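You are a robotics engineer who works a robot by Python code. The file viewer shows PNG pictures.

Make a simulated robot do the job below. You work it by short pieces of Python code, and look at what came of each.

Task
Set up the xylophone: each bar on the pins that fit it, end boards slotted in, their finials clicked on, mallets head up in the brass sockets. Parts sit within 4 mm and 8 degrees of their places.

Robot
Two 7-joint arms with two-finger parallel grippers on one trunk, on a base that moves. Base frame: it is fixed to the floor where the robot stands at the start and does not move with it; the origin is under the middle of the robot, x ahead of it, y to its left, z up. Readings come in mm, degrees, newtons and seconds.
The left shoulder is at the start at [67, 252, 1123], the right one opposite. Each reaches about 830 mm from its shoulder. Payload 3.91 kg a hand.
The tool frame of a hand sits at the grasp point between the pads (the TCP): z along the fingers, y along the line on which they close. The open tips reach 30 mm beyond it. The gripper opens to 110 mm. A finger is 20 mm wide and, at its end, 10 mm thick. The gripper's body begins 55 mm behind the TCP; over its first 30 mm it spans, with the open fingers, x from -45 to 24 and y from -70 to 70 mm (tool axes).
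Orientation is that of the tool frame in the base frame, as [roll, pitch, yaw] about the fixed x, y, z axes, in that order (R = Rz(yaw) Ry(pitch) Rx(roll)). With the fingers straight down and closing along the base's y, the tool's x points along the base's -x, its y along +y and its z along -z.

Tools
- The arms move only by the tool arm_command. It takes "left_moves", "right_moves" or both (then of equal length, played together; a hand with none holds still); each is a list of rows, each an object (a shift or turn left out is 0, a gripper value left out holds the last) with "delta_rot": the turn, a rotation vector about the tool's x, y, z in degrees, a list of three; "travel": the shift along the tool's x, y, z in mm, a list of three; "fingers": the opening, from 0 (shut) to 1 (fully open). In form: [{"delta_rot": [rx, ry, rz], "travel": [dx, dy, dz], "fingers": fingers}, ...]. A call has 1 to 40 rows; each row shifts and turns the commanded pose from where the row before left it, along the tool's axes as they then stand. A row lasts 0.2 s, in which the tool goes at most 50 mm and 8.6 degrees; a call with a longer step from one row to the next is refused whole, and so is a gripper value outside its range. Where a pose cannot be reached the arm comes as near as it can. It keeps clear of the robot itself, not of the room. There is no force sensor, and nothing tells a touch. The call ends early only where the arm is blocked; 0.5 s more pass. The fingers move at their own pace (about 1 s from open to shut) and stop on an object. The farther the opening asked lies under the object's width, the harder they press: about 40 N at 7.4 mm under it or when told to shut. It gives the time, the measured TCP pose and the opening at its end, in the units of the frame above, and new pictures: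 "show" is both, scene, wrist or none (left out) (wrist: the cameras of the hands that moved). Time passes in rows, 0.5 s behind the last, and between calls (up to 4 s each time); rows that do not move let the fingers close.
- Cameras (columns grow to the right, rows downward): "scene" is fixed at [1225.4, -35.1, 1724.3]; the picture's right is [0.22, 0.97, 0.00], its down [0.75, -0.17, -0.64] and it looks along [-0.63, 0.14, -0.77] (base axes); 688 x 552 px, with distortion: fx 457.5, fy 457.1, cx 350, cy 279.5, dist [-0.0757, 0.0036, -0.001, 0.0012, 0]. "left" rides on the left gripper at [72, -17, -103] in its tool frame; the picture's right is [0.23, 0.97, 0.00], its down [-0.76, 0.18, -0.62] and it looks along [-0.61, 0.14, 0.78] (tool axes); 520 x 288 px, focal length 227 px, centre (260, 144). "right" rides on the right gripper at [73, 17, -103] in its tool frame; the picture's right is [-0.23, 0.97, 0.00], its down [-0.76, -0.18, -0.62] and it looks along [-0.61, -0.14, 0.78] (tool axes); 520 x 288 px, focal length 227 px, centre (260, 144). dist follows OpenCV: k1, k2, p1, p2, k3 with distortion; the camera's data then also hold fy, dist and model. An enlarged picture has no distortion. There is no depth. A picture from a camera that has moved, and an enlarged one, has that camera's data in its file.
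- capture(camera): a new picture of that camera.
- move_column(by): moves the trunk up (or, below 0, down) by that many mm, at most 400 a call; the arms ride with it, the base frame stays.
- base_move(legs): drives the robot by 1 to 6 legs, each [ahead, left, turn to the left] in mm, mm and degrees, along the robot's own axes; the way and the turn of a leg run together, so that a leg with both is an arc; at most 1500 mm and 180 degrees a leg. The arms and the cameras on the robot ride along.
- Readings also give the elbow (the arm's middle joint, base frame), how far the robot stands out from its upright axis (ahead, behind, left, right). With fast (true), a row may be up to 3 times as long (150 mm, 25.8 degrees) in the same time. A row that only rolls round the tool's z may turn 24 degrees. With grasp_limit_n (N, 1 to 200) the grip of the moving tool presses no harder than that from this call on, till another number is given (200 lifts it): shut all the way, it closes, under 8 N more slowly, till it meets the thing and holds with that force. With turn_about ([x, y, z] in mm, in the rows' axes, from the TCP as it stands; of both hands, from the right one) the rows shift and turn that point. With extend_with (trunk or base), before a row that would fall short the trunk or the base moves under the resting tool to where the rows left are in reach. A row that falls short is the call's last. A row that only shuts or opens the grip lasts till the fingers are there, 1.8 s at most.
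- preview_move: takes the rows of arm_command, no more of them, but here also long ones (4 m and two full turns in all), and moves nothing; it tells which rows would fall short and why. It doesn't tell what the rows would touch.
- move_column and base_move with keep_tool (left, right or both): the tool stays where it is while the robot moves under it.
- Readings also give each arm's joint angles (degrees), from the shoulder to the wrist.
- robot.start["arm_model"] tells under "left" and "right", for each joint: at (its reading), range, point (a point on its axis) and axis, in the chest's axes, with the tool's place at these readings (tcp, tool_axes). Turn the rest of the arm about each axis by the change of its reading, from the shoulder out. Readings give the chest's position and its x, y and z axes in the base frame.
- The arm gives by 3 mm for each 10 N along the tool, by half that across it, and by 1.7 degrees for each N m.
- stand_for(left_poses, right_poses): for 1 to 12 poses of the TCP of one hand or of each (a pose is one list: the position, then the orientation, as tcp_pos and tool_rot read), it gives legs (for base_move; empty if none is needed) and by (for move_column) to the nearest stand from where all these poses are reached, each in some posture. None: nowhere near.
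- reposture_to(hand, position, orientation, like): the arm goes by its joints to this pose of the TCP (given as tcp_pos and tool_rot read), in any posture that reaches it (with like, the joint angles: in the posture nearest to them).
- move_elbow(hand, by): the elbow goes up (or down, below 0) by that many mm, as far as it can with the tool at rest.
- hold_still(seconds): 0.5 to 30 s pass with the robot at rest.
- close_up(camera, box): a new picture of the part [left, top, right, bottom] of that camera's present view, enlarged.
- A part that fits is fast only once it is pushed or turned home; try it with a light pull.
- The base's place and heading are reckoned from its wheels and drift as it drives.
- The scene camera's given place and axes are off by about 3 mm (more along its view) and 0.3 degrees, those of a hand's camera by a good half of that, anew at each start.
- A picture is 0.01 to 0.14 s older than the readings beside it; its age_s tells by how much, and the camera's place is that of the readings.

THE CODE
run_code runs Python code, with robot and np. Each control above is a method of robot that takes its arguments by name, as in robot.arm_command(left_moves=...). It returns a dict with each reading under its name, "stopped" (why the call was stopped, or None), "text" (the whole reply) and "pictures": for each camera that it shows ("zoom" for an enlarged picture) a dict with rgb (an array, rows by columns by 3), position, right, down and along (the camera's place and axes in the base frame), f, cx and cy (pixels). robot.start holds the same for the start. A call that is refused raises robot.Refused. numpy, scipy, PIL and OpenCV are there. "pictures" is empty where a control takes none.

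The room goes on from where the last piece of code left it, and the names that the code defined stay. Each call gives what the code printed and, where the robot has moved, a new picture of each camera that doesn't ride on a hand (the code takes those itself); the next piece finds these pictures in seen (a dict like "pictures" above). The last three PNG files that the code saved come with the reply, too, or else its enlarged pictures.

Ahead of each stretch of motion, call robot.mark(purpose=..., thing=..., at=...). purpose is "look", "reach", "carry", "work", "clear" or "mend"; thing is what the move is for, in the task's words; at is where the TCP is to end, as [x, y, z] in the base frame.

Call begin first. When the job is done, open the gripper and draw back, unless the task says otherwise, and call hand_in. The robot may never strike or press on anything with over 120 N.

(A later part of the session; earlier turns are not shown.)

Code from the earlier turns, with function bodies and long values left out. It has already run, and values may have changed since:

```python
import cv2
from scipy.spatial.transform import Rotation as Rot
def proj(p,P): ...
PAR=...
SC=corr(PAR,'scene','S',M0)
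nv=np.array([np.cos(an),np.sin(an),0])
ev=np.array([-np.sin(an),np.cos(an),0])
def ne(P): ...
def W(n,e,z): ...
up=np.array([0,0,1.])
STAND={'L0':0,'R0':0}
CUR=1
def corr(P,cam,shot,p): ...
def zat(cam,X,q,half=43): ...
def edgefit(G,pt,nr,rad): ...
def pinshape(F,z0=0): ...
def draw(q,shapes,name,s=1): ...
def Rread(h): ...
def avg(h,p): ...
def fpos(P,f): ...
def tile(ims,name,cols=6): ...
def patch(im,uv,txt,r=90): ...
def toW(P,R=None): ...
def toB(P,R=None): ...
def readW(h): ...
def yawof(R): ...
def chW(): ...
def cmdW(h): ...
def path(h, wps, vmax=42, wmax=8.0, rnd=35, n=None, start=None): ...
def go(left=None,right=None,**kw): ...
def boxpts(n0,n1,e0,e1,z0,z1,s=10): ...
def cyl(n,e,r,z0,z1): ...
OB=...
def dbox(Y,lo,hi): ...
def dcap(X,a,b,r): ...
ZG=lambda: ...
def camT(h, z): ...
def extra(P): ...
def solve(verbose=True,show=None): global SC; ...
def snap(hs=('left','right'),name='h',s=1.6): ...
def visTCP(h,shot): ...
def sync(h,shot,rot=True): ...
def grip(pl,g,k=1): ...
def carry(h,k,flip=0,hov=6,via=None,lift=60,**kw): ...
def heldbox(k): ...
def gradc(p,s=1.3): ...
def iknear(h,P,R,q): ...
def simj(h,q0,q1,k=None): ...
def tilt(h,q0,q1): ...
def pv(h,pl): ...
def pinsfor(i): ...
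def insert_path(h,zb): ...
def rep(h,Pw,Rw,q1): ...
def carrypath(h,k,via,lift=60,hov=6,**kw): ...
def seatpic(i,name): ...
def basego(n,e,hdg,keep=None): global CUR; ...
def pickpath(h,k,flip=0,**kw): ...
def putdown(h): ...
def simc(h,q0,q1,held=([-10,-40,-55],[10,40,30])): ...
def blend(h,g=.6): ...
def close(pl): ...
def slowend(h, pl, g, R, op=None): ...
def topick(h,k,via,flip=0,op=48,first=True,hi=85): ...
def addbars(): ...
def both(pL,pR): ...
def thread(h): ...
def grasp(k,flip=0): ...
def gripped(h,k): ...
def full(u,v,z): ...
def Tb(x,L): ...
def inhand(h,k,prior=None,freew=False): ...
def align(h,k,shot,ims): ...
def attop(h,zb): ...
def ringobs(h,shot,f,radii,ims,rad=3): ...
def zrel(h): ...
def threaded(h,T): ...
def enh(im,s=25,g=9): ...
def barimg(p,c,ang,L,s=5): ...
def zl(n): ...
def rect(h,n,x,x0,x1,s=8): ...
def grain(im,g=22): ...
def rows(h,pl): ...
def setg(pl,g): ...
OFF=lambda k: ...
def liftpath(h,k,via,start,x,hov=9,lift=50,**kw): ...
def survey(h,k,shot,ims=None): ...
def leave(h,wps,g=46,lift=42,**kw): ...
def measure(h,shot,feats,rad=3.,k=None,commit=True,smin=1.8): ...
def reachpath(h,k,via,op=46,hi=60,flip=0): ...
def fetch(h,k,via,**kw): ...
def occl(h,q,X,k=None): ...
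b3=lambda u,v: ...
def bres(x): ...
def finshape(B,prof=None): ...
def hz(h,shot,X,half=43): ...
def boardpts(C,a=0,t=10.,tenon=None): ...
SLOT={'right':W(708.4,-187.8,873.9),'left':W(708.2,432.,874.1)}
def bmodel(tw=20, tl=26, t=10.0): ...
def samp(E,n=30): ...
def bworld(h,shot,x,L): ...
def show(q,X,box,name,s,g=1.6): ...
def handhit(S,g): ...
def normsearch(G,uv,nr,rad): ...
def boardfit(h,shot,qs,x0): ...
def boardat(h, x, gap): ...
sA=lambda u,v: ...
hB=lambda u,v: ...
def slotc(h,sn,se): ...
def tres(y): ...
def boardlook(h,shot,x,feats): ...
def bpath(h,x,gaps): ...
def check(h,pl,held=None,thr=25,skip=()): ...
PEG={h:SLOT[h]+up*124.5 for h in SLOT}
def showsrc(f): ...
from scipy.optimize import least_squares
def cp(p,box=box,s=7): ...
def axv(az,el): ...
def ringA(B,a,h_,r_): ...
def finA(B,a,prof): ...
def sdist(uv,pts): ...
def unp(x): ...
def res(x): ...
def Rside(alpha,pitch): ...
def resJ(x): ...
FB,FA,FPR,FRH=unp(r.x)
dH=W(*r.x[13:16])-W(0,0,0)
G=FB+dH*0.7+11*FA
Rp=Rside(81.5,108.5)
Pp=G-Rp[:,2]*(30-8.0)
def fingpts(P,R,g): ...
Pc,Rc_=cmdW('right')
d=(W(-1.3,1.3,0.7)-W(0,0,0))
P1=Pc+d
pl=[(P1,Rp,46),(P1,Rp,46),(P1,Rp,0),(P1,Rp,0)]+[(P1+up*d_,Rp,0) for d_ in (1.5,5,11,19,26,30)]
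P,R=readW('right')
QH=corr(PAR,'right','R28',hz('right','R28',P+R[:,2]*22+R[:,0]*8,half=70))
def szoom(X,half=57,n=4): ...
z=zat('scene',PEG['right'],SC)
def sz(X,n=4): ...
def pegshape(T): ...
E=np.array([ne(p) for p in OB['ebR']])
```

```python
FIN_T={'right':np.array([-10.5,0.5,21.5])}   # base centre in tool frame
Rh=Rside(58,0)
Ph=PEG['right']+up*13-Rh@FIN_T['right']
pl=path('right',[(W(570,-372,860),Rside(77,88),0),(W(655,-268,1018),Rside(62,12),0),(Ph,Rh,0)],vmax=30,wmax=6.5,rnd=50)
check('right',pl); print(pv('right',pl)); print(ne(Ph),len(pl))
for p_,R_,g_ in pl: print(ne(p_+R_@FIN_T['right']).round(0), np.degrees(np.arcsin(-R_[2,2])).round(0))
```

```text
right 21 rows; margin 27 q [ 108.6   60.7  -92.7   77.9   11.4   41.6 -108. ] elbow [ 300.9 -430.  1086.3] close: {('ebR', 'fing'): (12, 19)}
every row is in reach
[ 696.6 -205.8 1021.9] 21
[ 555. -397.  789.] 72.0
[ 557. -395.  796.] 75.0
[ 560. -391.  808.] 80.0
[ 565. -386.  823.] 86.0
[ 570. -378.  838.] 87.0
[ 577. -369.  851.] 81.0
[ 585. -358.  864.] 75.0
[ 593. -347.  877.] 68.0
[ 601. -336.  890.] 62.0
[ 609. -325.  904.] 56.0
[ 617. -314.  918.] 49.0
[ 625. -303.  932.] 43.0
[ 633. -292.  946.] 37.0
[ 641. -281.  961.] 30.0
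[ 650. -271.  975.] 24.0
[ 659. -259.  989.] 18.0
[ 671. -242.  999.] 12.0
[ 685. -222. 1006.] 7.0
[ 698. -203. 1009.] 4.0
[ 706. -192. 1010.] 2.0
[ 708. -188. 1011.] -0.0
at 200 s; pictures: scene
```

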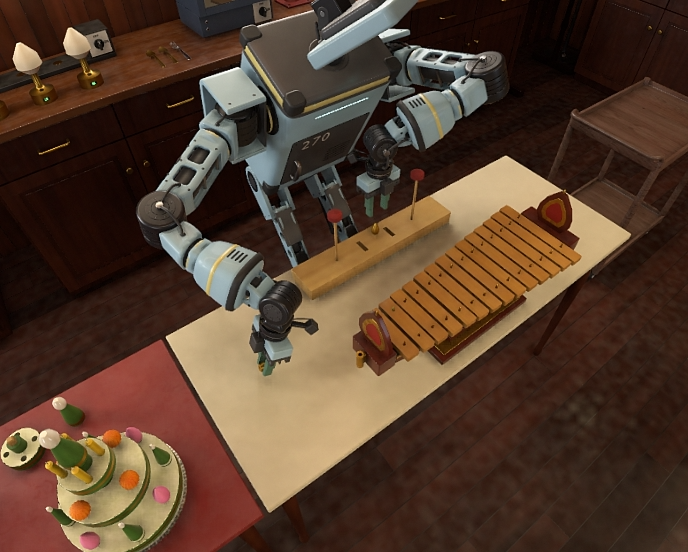

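```python
Ph=PEG['right']+up*14-Rh@FIN_T['right']
pl=path('right',[(W(570,-372,860),Rside(77,88),0),(W(655,-268,1030),Rside(62,12),0),(Ph,Rh,0)],vmax=30,wmax=6.5,rnd=50)
robot.mark(purpose='carry',thing='finial',at=toB(Ph).round().tolist())
go(right=pl)
snap(('right',),'h',2)
STAND['R29']=CUR
P,R=readW('right')
QH=corr(PAR,'right','R29',hz('right','R29',P+R@np.array([-5,0,21.5]),half=100))
show(QH,np.r_[finA(P+R@FIN_T['right'],R[:,0],FPR),pegshape(PEG['right'])],[100,0,420,288],'fin',3.4)
QS=sz(PEG['right']+up*20); u,v=proj(QS,PEG['right']+up*20); BS=[int(u-110),int(v-100),int(u+110),int(v+100)]
show(QS,np.r_[finA(P+R@FIN_T['right'],R[:,0],FPR),pegshape(PEG['right'])],BS,'fin2',4.5); print(BS)
```

```text
right t 204.4 at [ 698.1 -206.1 1023.4] err [ 1.5 -0.4  0.5] [0.03, 0.09, -0.2] grip 22.6 q [85.5, 57.4, -56.4, 77.8, -19.0, 42.5, -88.1] elb [ 292.9 -420.4 1024.7]
[234, 170, 454, 370]
at 204 s; pictures: scene, h.png, fin.png, fin2.png
```

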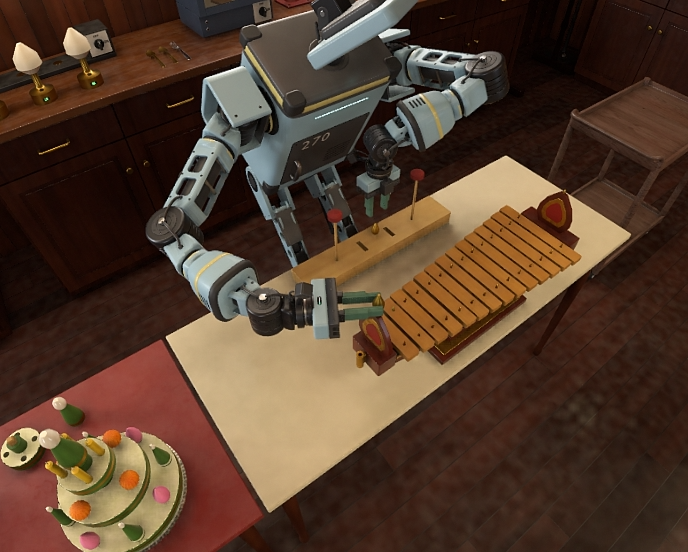

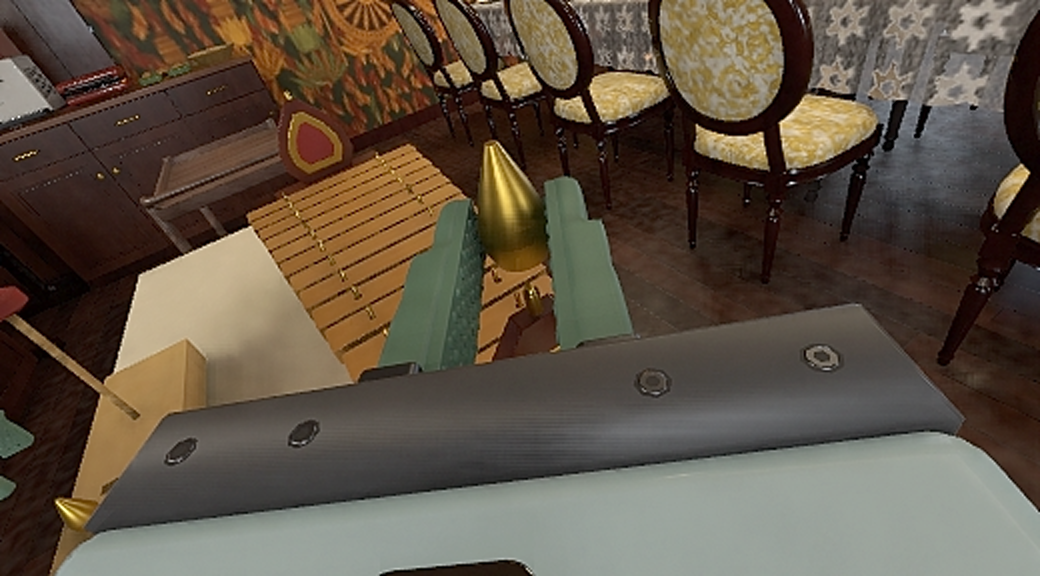

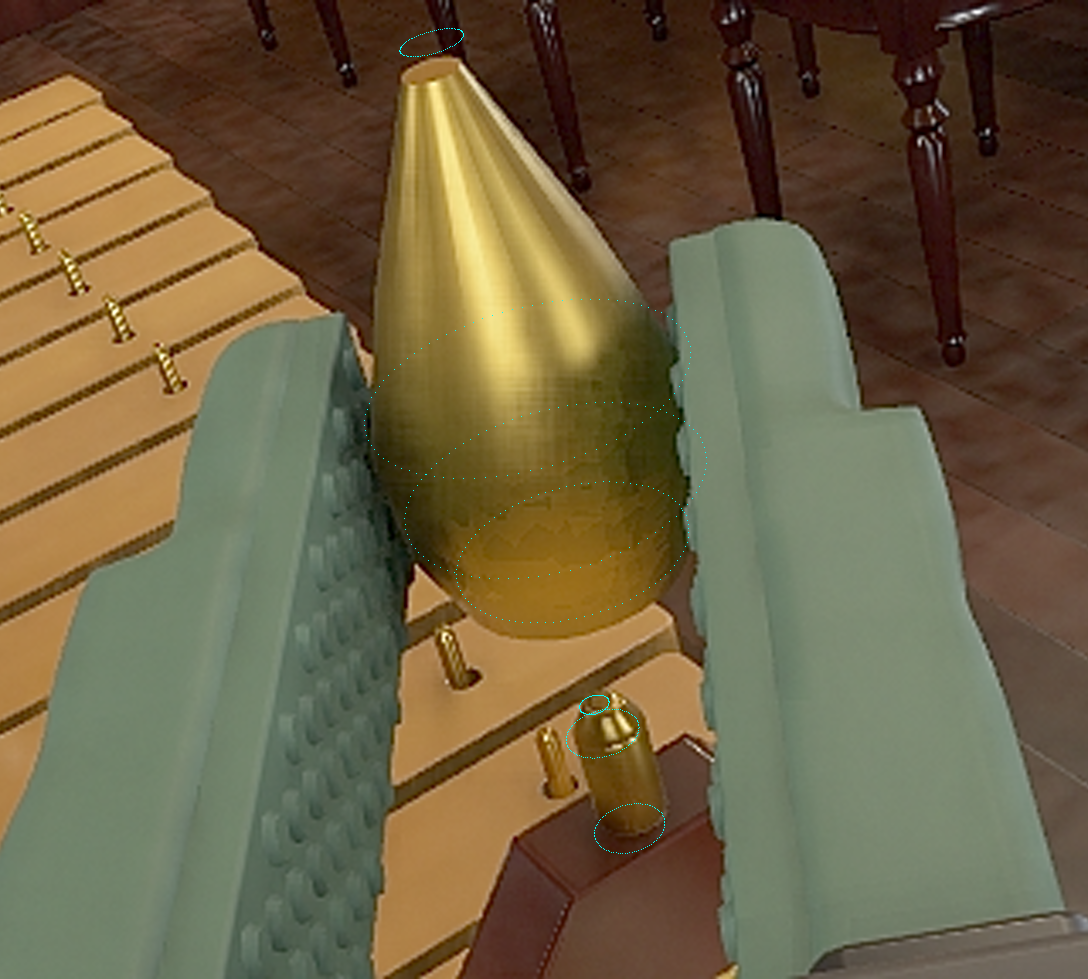

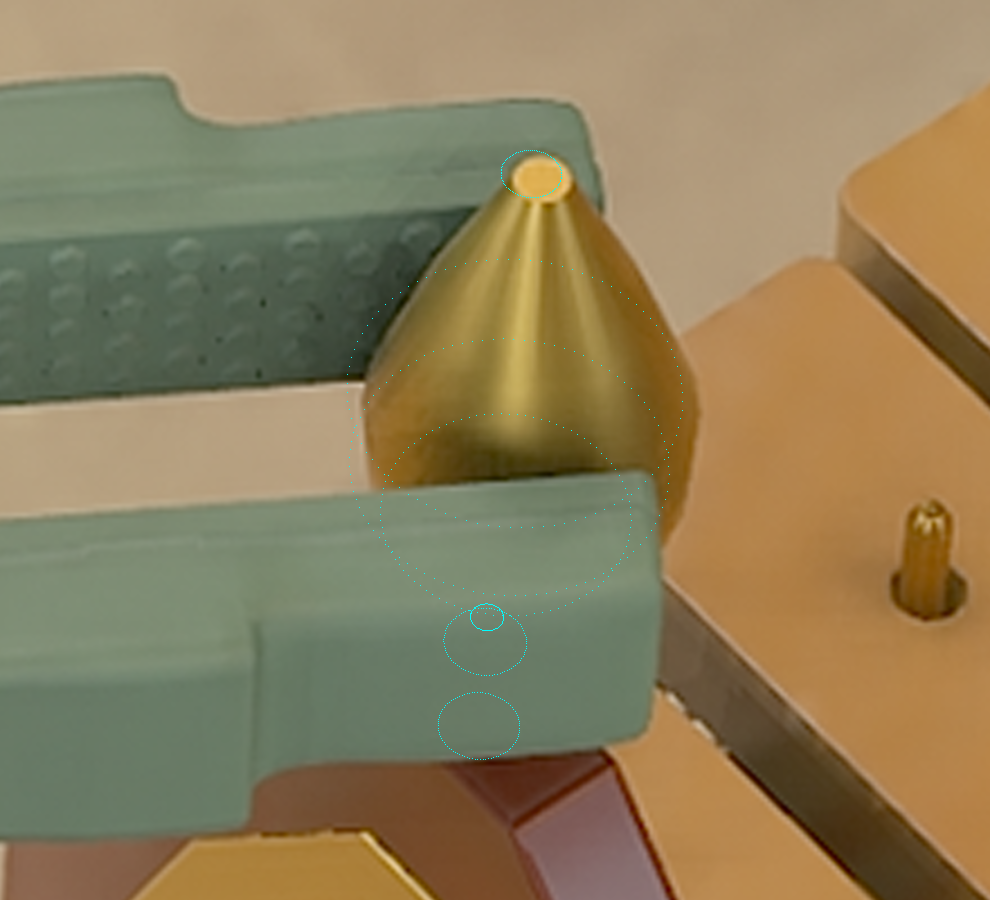

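```python
QH2=corr(PAR,'right','R29',hz('right','R29',PEG['right']+up*2,half=43))
u,v=proj(QH2,PEG['right']-up*4); B2=[int(u-90),int(v-100),int(u+90),int(v+80)]; print(B2,QH2['f'])
show(QH2,np.array([PEG['right']]),B2,'fin',5.5)
```

```text
[181, 84, 361, 264] 1369.9
at 204 s; pictures: fin.png
```

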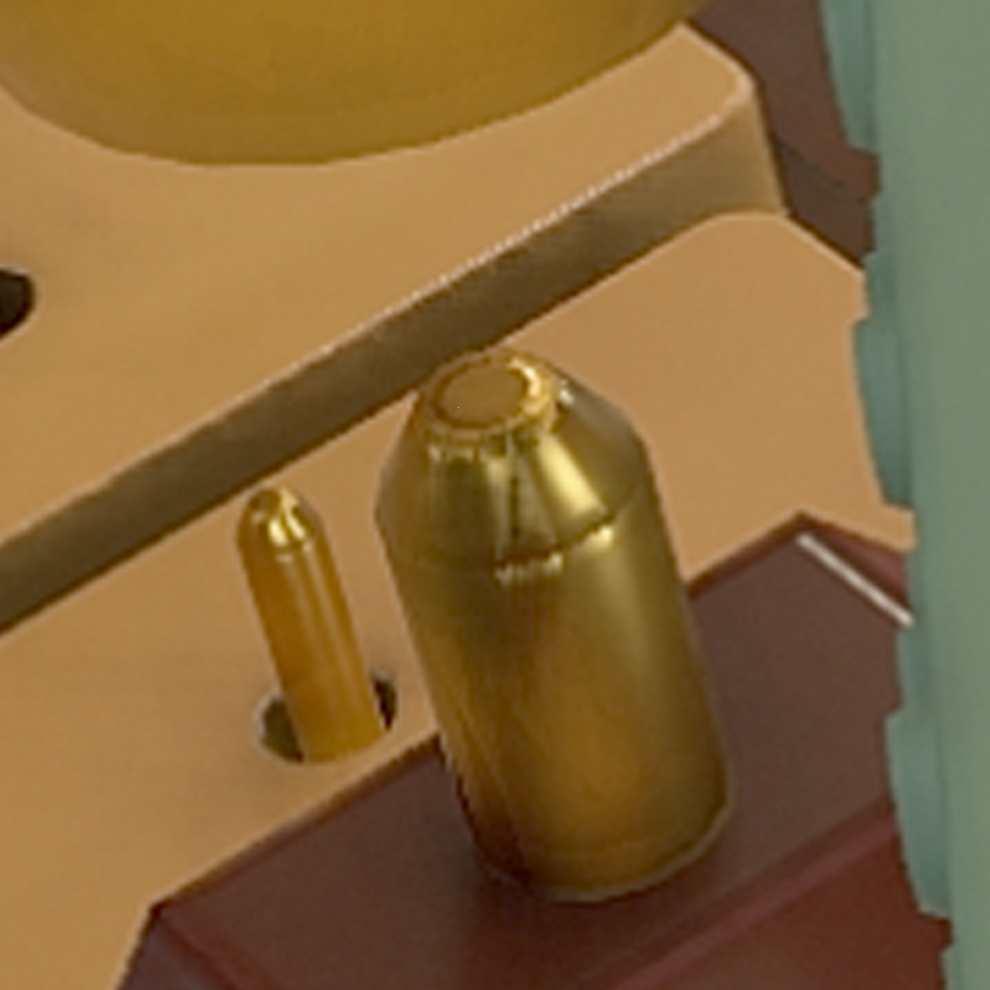

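```python
fH=cp([(402,79),(461,63),(388,190),(376,300),(465,610),(500,633),(545,639),(600,630),(650,605),(560,195),(640,302),(431,57)],[100,0],3.4)
fH2=cp([(0,92),(50,128),(130,155),(230,166),(340,163),(450,140),(570,95),(680,25)],B2,5.5)
tH=cp([(431,71)],[100,0],3.4)
fS=cp([(510,170),(470,215),(420,280),(372,358),(362,400),(370,470),(575,180),(620,250),(670,325),(699,410),(695,470),(680,520)],BS,4.5)
tS=cp([(542,178)],BS,4.5)
pH=cp([(378,512),(400,440),(420,385),(500,346),(560,368),(635,425),(665,500),(700,640),(733,790),(715,845),(660,882),(585,900),(520,880),(468,825),(425,680)],B2,5.5)
ptH=cp([(483,393)],B2,5.5)
pS=cp([(455,243),(500,255),(542,315),(538,400),(532,490),(500,528),(450,541),(395,525),(369,480),(375,400),(383,320),(410,265)],BPr,9)
ptS=cp([(460,275)],BPr,9)
def T3(v): return W(*v)-W(0,0,0)
def axis2(t): a=up+np.radians(t[0])*nv+np.radians(t[1])*ev; return a/np.linalg.norm(a)
def pegs(T,x): return np.concatenate([ringA(T,up,h_,r_) for h_,r_ in[(0,x[0]),(-x[1],x[2]),(-x[3],x[2])]])
def unq(x):
    prof=[(0,x[15]),(x[16],x[17]),(x[18],x[19]),(x[20],x[21])]
    return W(*x[:3]),axis2(x[3:5]),W(*x[5:8]),x[8:12],T3(x[12:15]),prof
pr0=np.array([9,6,11.4,14.4,11.8,39.5,2.1])
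def resP(x):
    B,a,T,ps,d,prof=unq(x); X=finA(B,a,prof); Pg=pegs(T,ps); tip=B+a*prof[3][0]
    return np.r_[sdist(proj(QH,X+d),fH),sdist(proj(QH2,X+d),fH2)*.6,(proj(QH,tip+d)-tH[0])*2,sdist(proj(QS,X),fS),(proj(QS,tip)-tS[0])*2,
      sdist(proj(QH2,Pg+d),pH)*.6,(proj(QH2,T+d)-ptH[0]),sdist(proj(QPr,Pg),pS),(proj(QPr,T)-ptS[0])*2,x[12:15]*.5,(x[15:]-pr0)*2,(x[7]-998)*.5]
Bn=ne(P+R@FIN_T['right'])
x0=np.r_[Bn,0,0,ne(PEG['right']),1.3,3,3,12,0,0,0,pr0]
r=least_squares(resP,x0); print(r.x.round(2),np.sqrt(np.mean(r.fun**2)))
J=r.jac; C=np.linalg.pinv(J.T@J); print((np.sqrt(np.diag(C))*.5).round(2))
B,a,T,ps,d,FPR=unq(r.x); print('finial base - peg top',ne(B)-ne(T),'tilt',r.x[3:5],'in tool',R.T@(B+d-P),R.T@a)
show(QH,np.r_[finA(B+d,a,FPR),pegs(T+d,ps)],[100,0,420,288],'fin',3.4)
show(QS,np.r_[finA(B,a,FPR),pegs(T,ps)],BS,'fin2',4.5)
```

```text
[ 709.8 -186.2 1010.6   -0.7   -1.1  708.6 -187.7  998.9    1.5    2.6    3.    12.     0.3   -0.6    0.     8.9    6.    11.4   14.4   11.9   39.9    2.1] 0.4413634014942662
[0.4 0.3 0.7 0.1 0.2 0.4 0.3 0.7 0.1 0.2 0.  0.1 0.4 0.3 0.6 0.1 0.2 0.1 0.2 0.1 0.1 0.1]
finial base - peg top [ 1.2  1.5 11.7] tilt [-0.7 -1.1] in tool [-12.8  -0.1  22.8] [ 1. -0. -0.]
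at 204 s; pictures: fin.png, fin2.png
```

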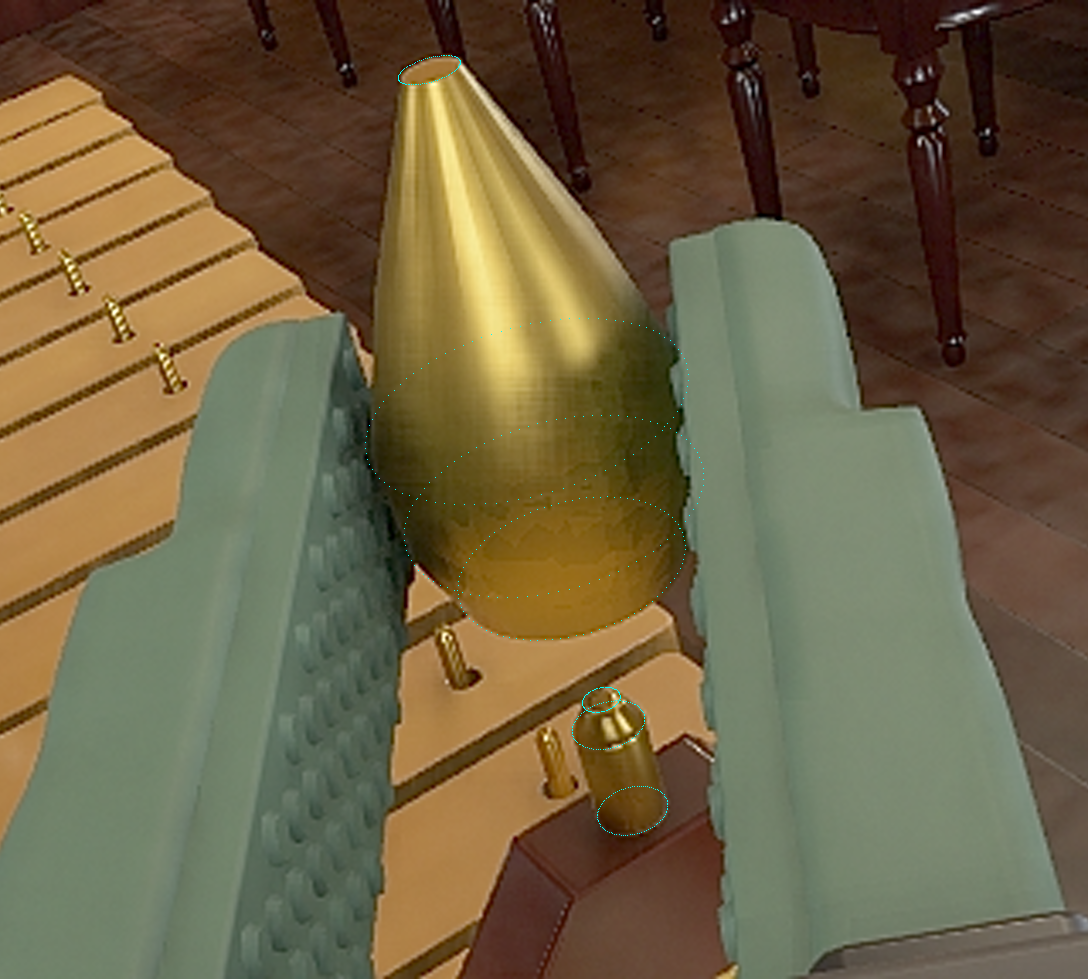

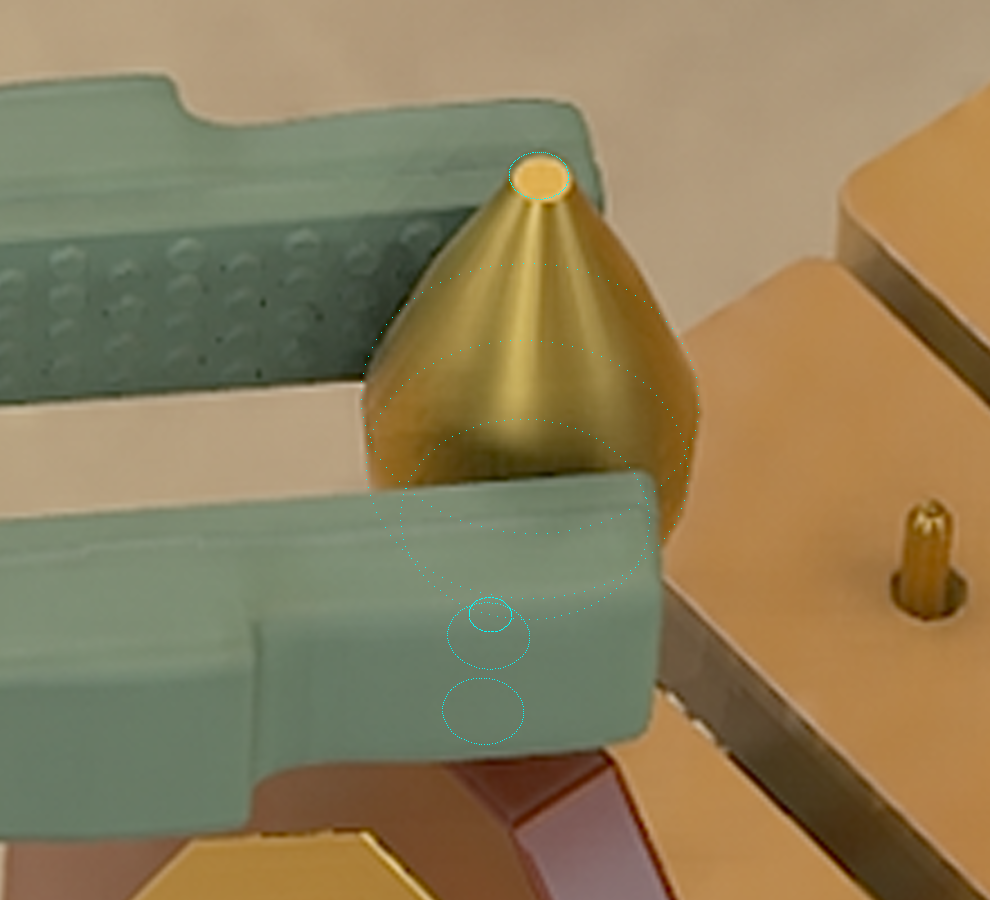

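```python
P,R=readW('right')
Bt=R.T@(B+d-P); at=R.T@a; FIN_T['right']=Bt
Rfix=Rot.from_rotvec(np.cross(a,up)*0.8).as_matrix()@R
Tk=T+d   # peg top in the hand's own reckoning
PEGK={'right':Tk}
blend('right',0.6)
Pa=Tk+up*4-Rfix@Bt; Pb=Tk-up*2-Rfix@Bt
pl=path('right',[(Pa,Rfix,0),(Pb,Rfix,0)],vmax=4,wmax=2,rnd=2)
print(len(pl))
robot.mark(purpose='carry',thing='finial',at=toB(Pb).round().tolist())
go(right=pl)
def lookfin(h,shot,Tk,name='fin'):
    snap((h,),'h',1); STAND[shot]=CUR
    P,R=readW(h)
    q=corr(PAR,h,shot,hz(h,shot,P+R@FIN_T[h]+up*10,half=90))
    Bk=P+R@FIN_T[h]
    print('reckoned base - peg top',(ne(Bk)-ne(Tk)).round(2))
    show(q,np.r_[finA(Bk,R@FAX[h],FPR),pegs(Tk,ps)],[100,0,420,288],name,3.4)
    return q
FAX={'right':at}
q=lookfin('right','R30',Tk)
QS=sz(PEG['right']+up*20)
P,R=readW('right'); show(QS,np.r_[finA(P+R@Bt-d,R@at,FPR),pegs(T,ps)],BS,'fin2',4.5)
```

```text
5
right t 205.5 at [ 695.8 -206.6 1011.2] err [-1.2  0.9  1.1] [0.09, -0.01, 0.0] grip 22.6 q [84.5, 57.2, -56.4, 77.2, -19.4, 43.0, -88.8] elb [ 290.5 -420.1 1022.1]
reckoned base - peg top [-1.2  0.9 -0.8]
at 206 s; pictures: scene, h.png, fin.png, fin2.png
```

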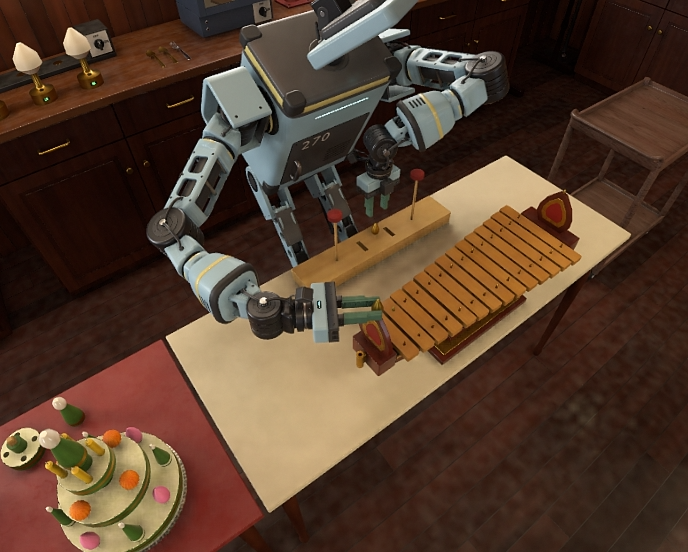

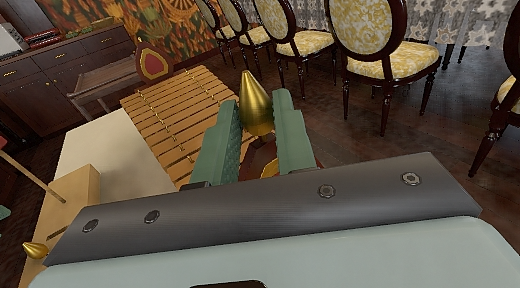

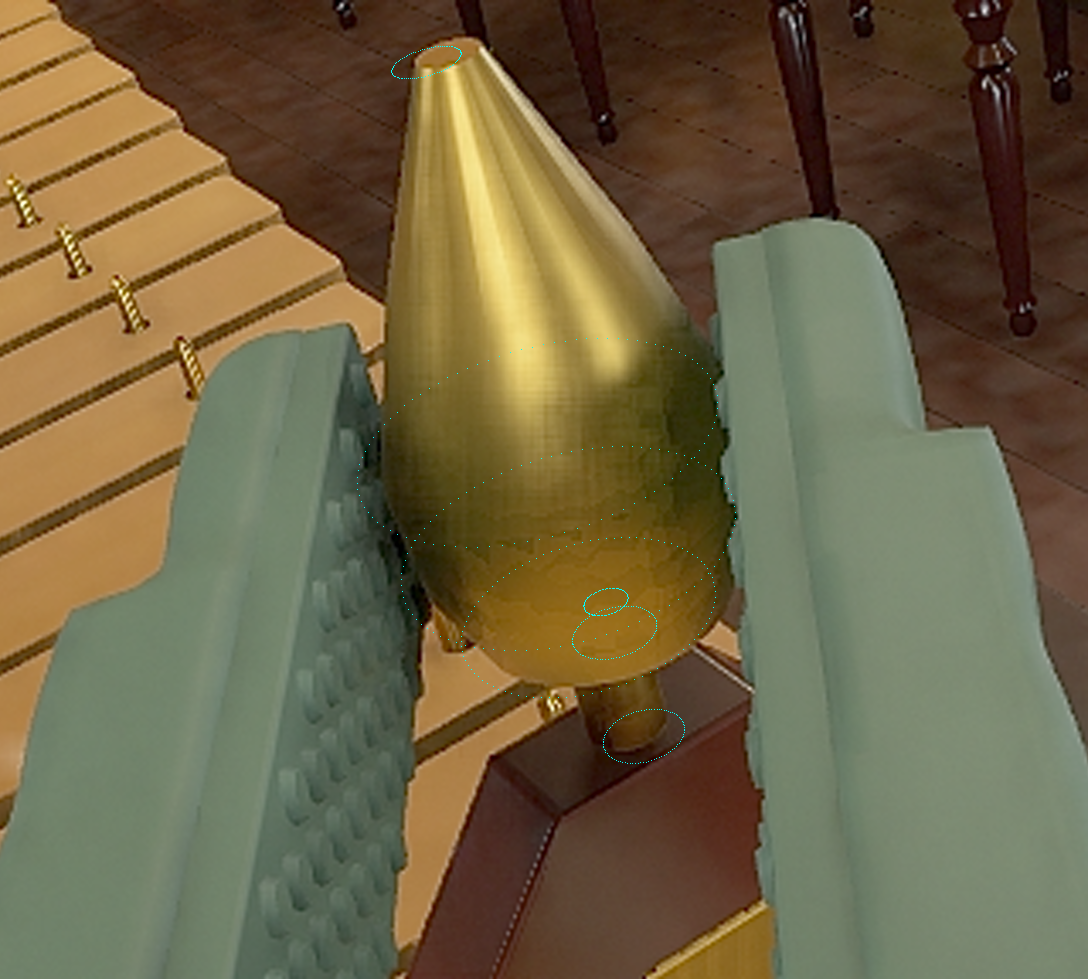

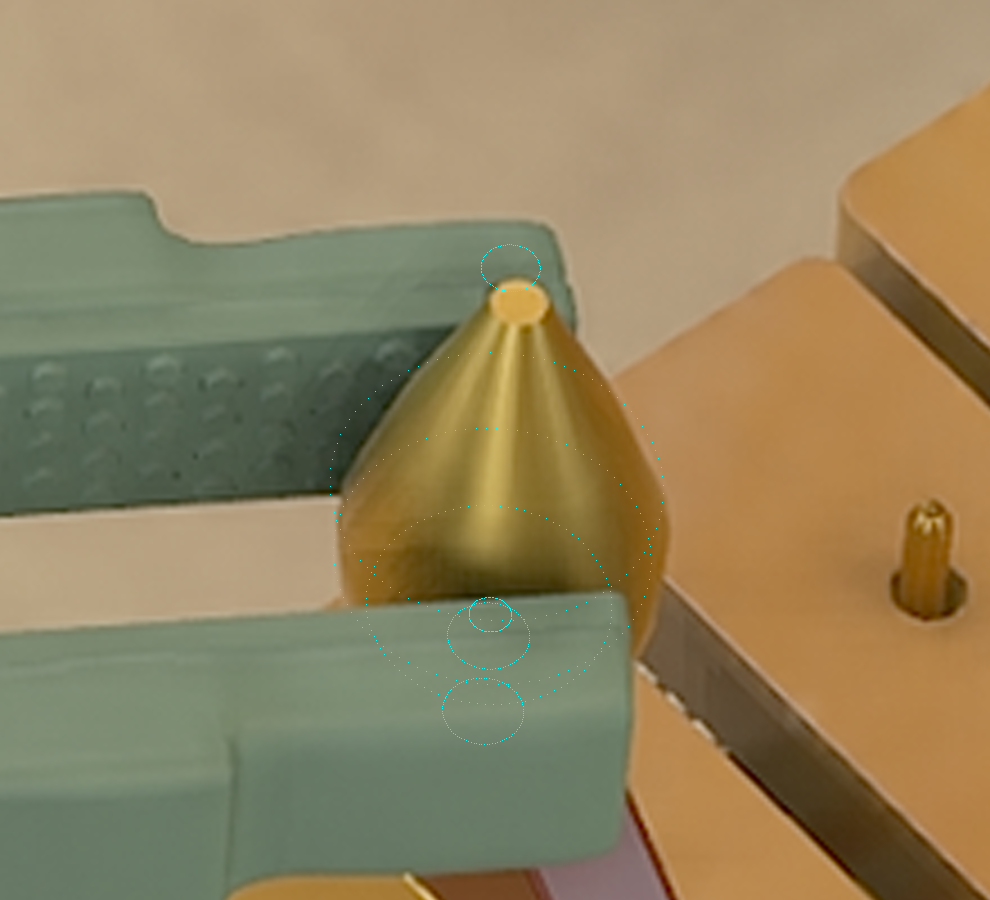

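```python
Pc,Rc_=cmdW('right')
dx=T3((-0.8,0.35,0))
zs=[(0.7,-1),(1,-3.5),(1,-6.5),(1,-9),(1,-11),(1,-12.3),(1,-13.3)]
pl=[(Pc+dx*k+up*z_,Rc_,0) for k,z_ in zs]
robot.mark(purpose='work',thing='finial',at=toB(pl[-1][0]).round().tolist())
go(right=pl)
PSEAT=Pc+dx-up*10
qa=lookfin('right','R31',Tk)
QS=sz(PEG['right']+up*20); QSa=QS
show(QS,finA(T-up*12,up,FPR),BS,'fin2',4.5)
```

```text
right t 207.2 at [ 695.9 -207.  1000.1] err [-0.3  0.1  3.3] [0.67, -0.16, 0.0] grip 22.6 q [82.7, 56.5, -55.5, 76.5, -18.7, 43.3, -90.7] elb [ 291.7 -416.9 1016.9]
reckoned base - peg top [ -1.    0.5 -11.7]
at 207 s; pictures: scene, h.png, fin.png, fin2.png
```

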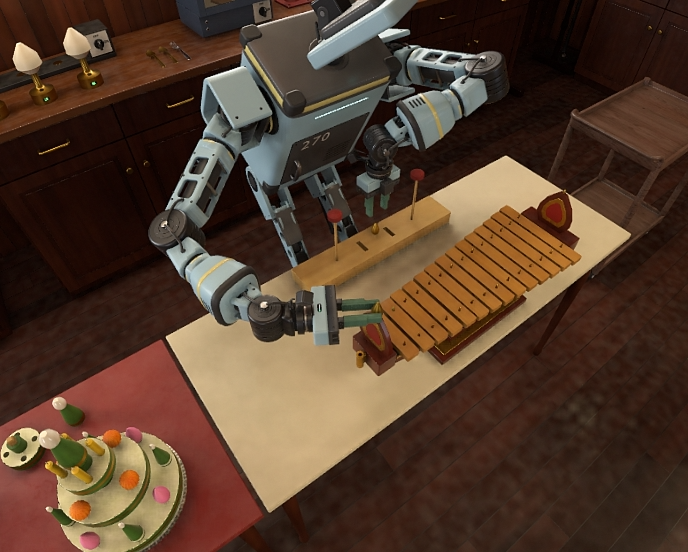

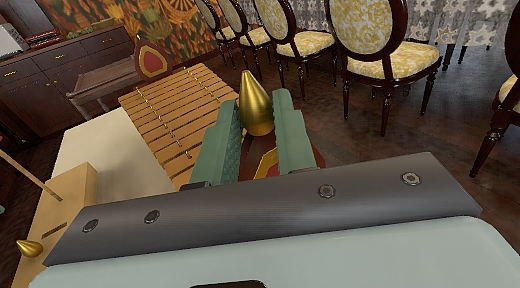

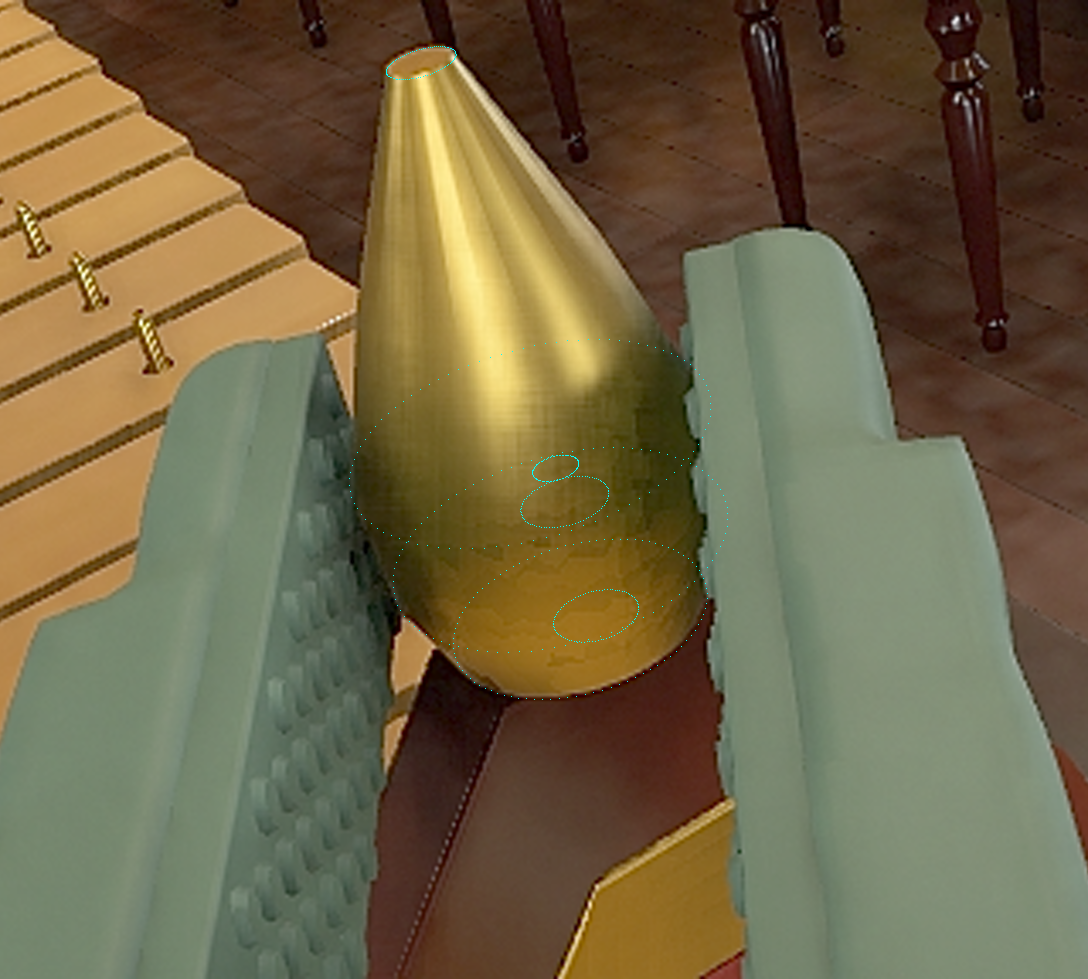

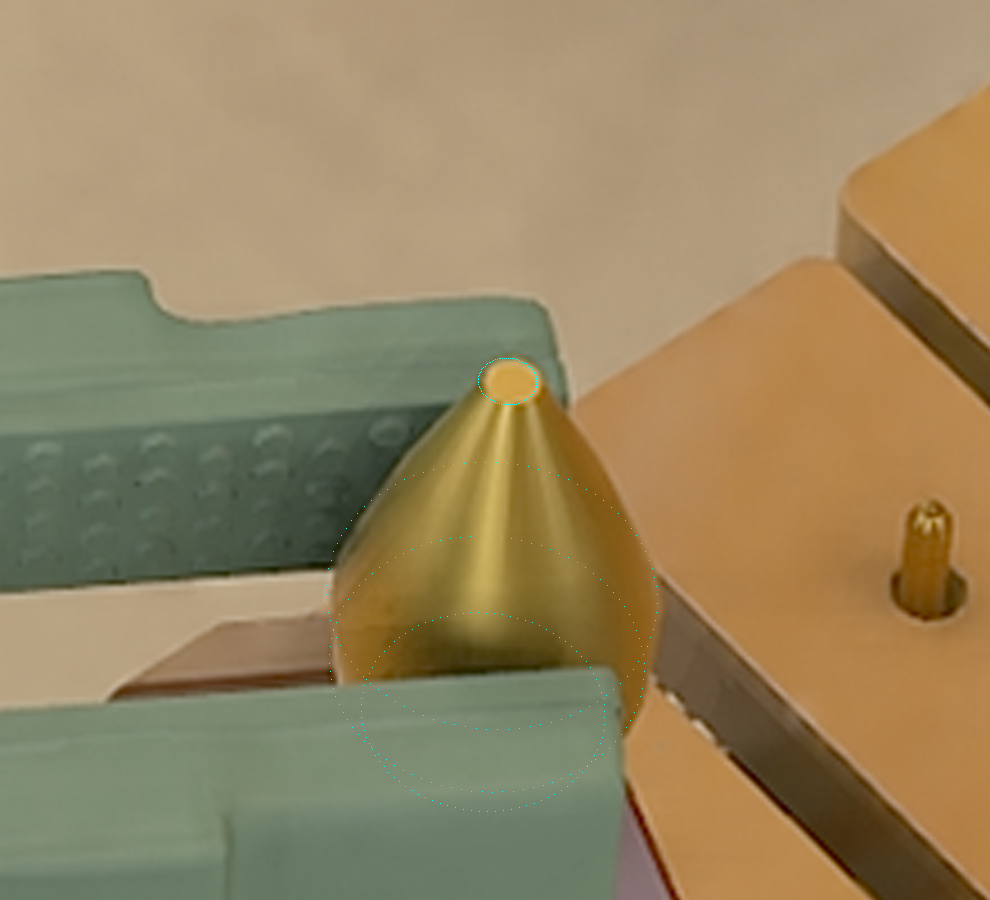

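```python
Pc,Rc_=cmdW('right')
def boardview(h,name):
    q=sz(SLOT[h]+up*45); return q
QBa=boardview('right','a')
pl=[(PSEAT+up*z_,Rc_,0) for z_ in(-1.2,0.8,2.5)]
robot.mark(purpose='work',thing='finial',at=toB(pl[-1][0]).round().tolist())
go(right=pl)
qb=lookfin('right','R32',Tk)
QS=sz(PEG['right']+up*20)
show(QS,finA(T-up*12,up,FPR),BS,'fin2',4.5)
QBb=boardview('right','b')
def shift(qa_,qb_,X,hw=22):
    u,v=proj(qa_,X); u=int(u);v=int(v)
    A=qa_['rgb'].astype('float32')[v-hw:v+hw,u-hw:u+hw]; Bm=qb_['rgb'].astype('float32')[v-hw-14:v+hw+14,u-hw-14:u+hw+14]
    m=cv2.matchTemplate(Bm,A,cv2.TM_CCOEFF_NORMED); j,i=np.unravel_index(m.argmax(),m.shape)
    f=lambda a,b,c:0.5*(a-c)/(a-2*b+c)
    du=i-14+(f(*m[j,i-1:i+2]) if 0<i<28 else 0); dv=j-14+(f(*m[j-1:j+2,i]) if 0<j<28 else 0)
    pu=proj(qa_,X+up)-proj(qa_,X)
    return np.round([du,dv,(du*pu[0]+dv*pu[1])/(pu@pu),m.max()],2)
print('board',shift(QBa,QBb,SLOT['right']+up*25+nv*25-ev*5),shift(QBa,QBb,SLOT['right']+up*35-nv*25-ev*5))
print('finial',shift(QSa,QS,T+up*28,14))
```

```text
right t 208.0 at [ 695.7 -207.5 1000. ] err [-0.4 -0.4 -2.6] [0.1, 0.01, -0.1] grip 22.6 q [83.3, 56.9, -55.9, 76.9, -19.3, 43.1, -89.7] elb [ 290.4 -415.3 1015.3]
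reckoned base - peg top [ -1.2  -0.1 -12. ]
board [-1.4 -2.   1.2  1. ] [-1.8 -3.1  1.9  1. ]
finial [-0.2 -3.   1.6  1. ]
at 208 s; pictures: scene, h.png, fin.png, fin2.png
```

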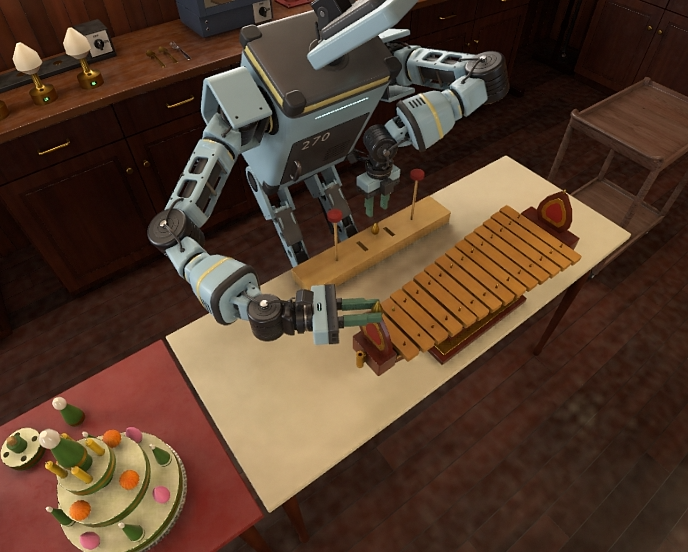

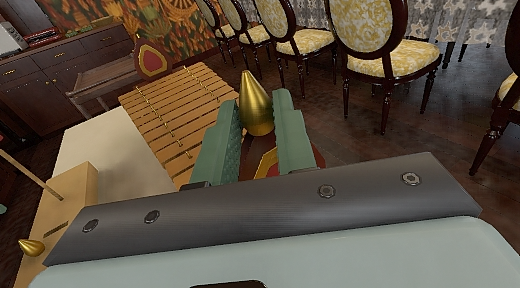

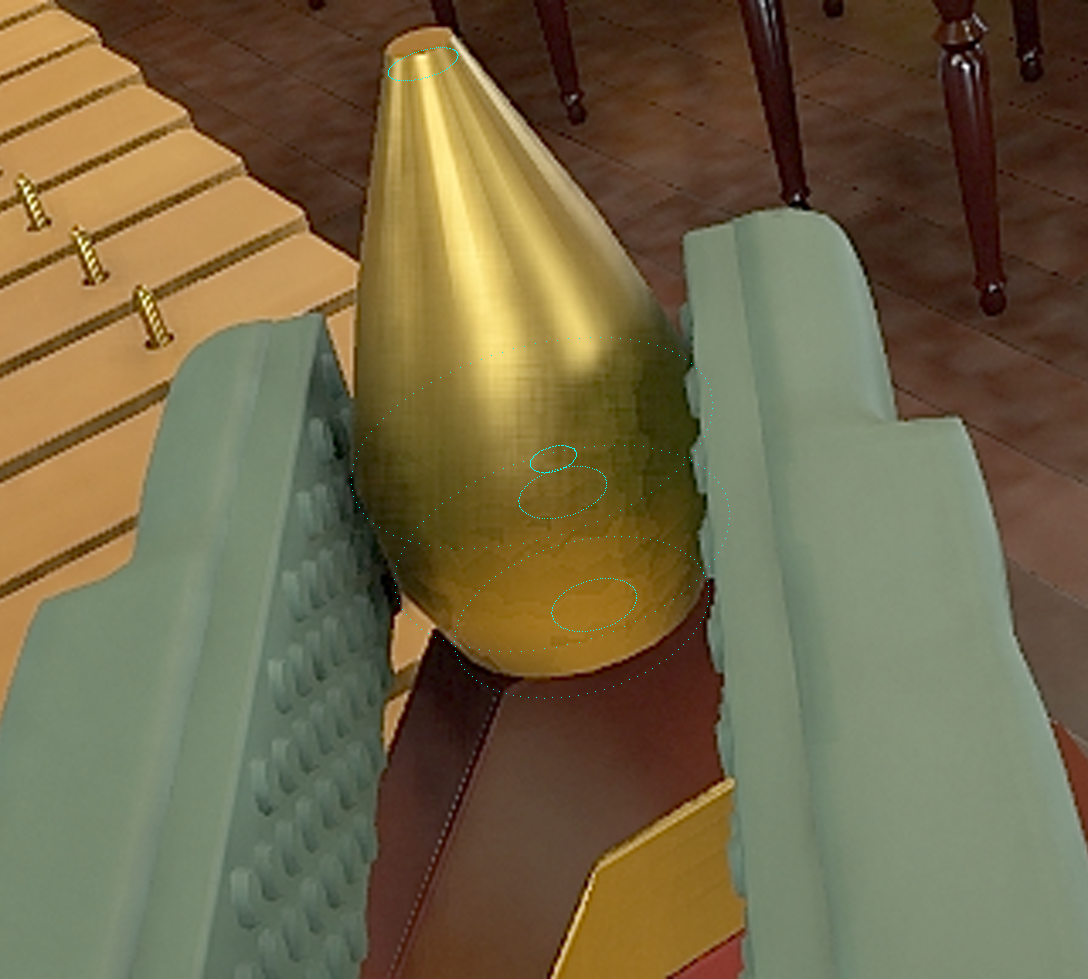

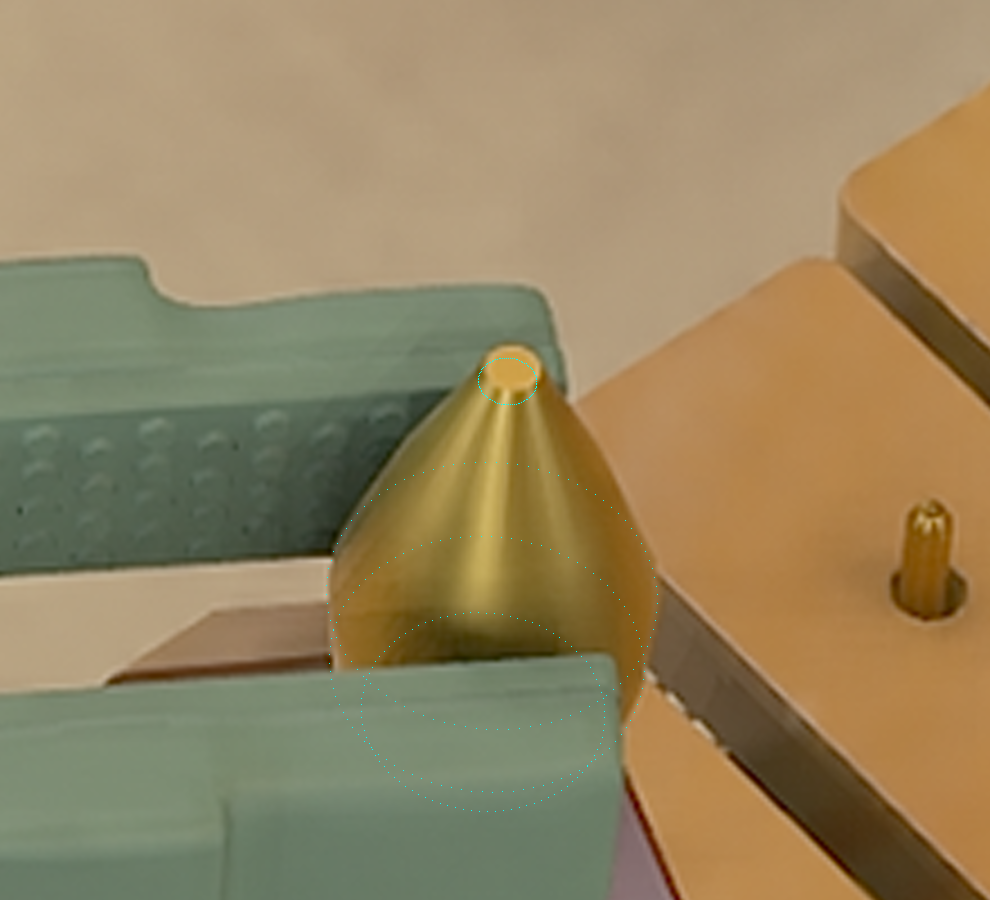

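```python
Pc,Rc_=cmdW('right')
pl=[(PSEAT+up*z_,Rc_,0) for z_ in(0.5,-1.2,-1.2)]
robot.mark(purpose='work',thing='end board and finial',at=toB(pl[-1][0]).round().tolist())
go(right=pl)
Pc,Rc_=cmdW('right')
back=Pc-Rc_[:,2]*60+up*22
pl=[(Pc,Rc_,48)]+path('right',[(Pc-Rc_[:,2]*25+up*5,Rc_,48),(back,Rc_,56)],vmax=22,rnd=15,start=(Pc,Rc_,48)) if False else None
pl=[(Pc,Rc_,48)]+[(Pc-Rc_[:,2]*s_+up*u_,Rc_,48) for s_,u_ in[(4,2),(16,6),(34,12),(52,19),(62,24)]]
robot.mark(purpose='clear',thing='finial',at=toB(pl[-1][0]).round().tolist())
go(right=pl)
QS=sz(PEG['right']+up*20)
show(QS,finA(T-up*12,up,FPR),BS,'fin2',4.5)
QBc=boardview('right','c')
print('board',shift(QBa,QBc,SLOT['right']+up*25+nv*25-ev*5),shift(QBa,QBc,SLOT['right']+up*35-nv*25-ev*5))
print('finial',shift(QSa,QS,T+up*28,14))
PEGT={'right':T.copy()}
snap(('right',),'h',2)
```

```text
right t 208.9 at [ 695.8 -207.7 1000.8] err [-0.4 -0.6  1.9] [0.28, -0.06, 0.2] grip 22.6 q [82.9, 56.7, -55.6, 76.7, -19.1, 43.2, -90.2] elb [ 287.3 -418.9 1018.6]
right t 210.8 at [ 663.5 -258.3 1024.7] err [0.3 1.3 0.8] [0.09, -0.01, 0.0] grip 47.7 q [80.3, 65.0, -52.1, 79.9, -16.3, 47.8, -89.3] elb [ 258.3 -445.1 1036.1]
board [-1.8 -0.  -0.1  1. ] [-1.9 -0.2  0.1  0.9]
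finial [-2.4  0.7 -0.4  0.5]
at 211 s; pictures: scene, fin2.png, h.png
```

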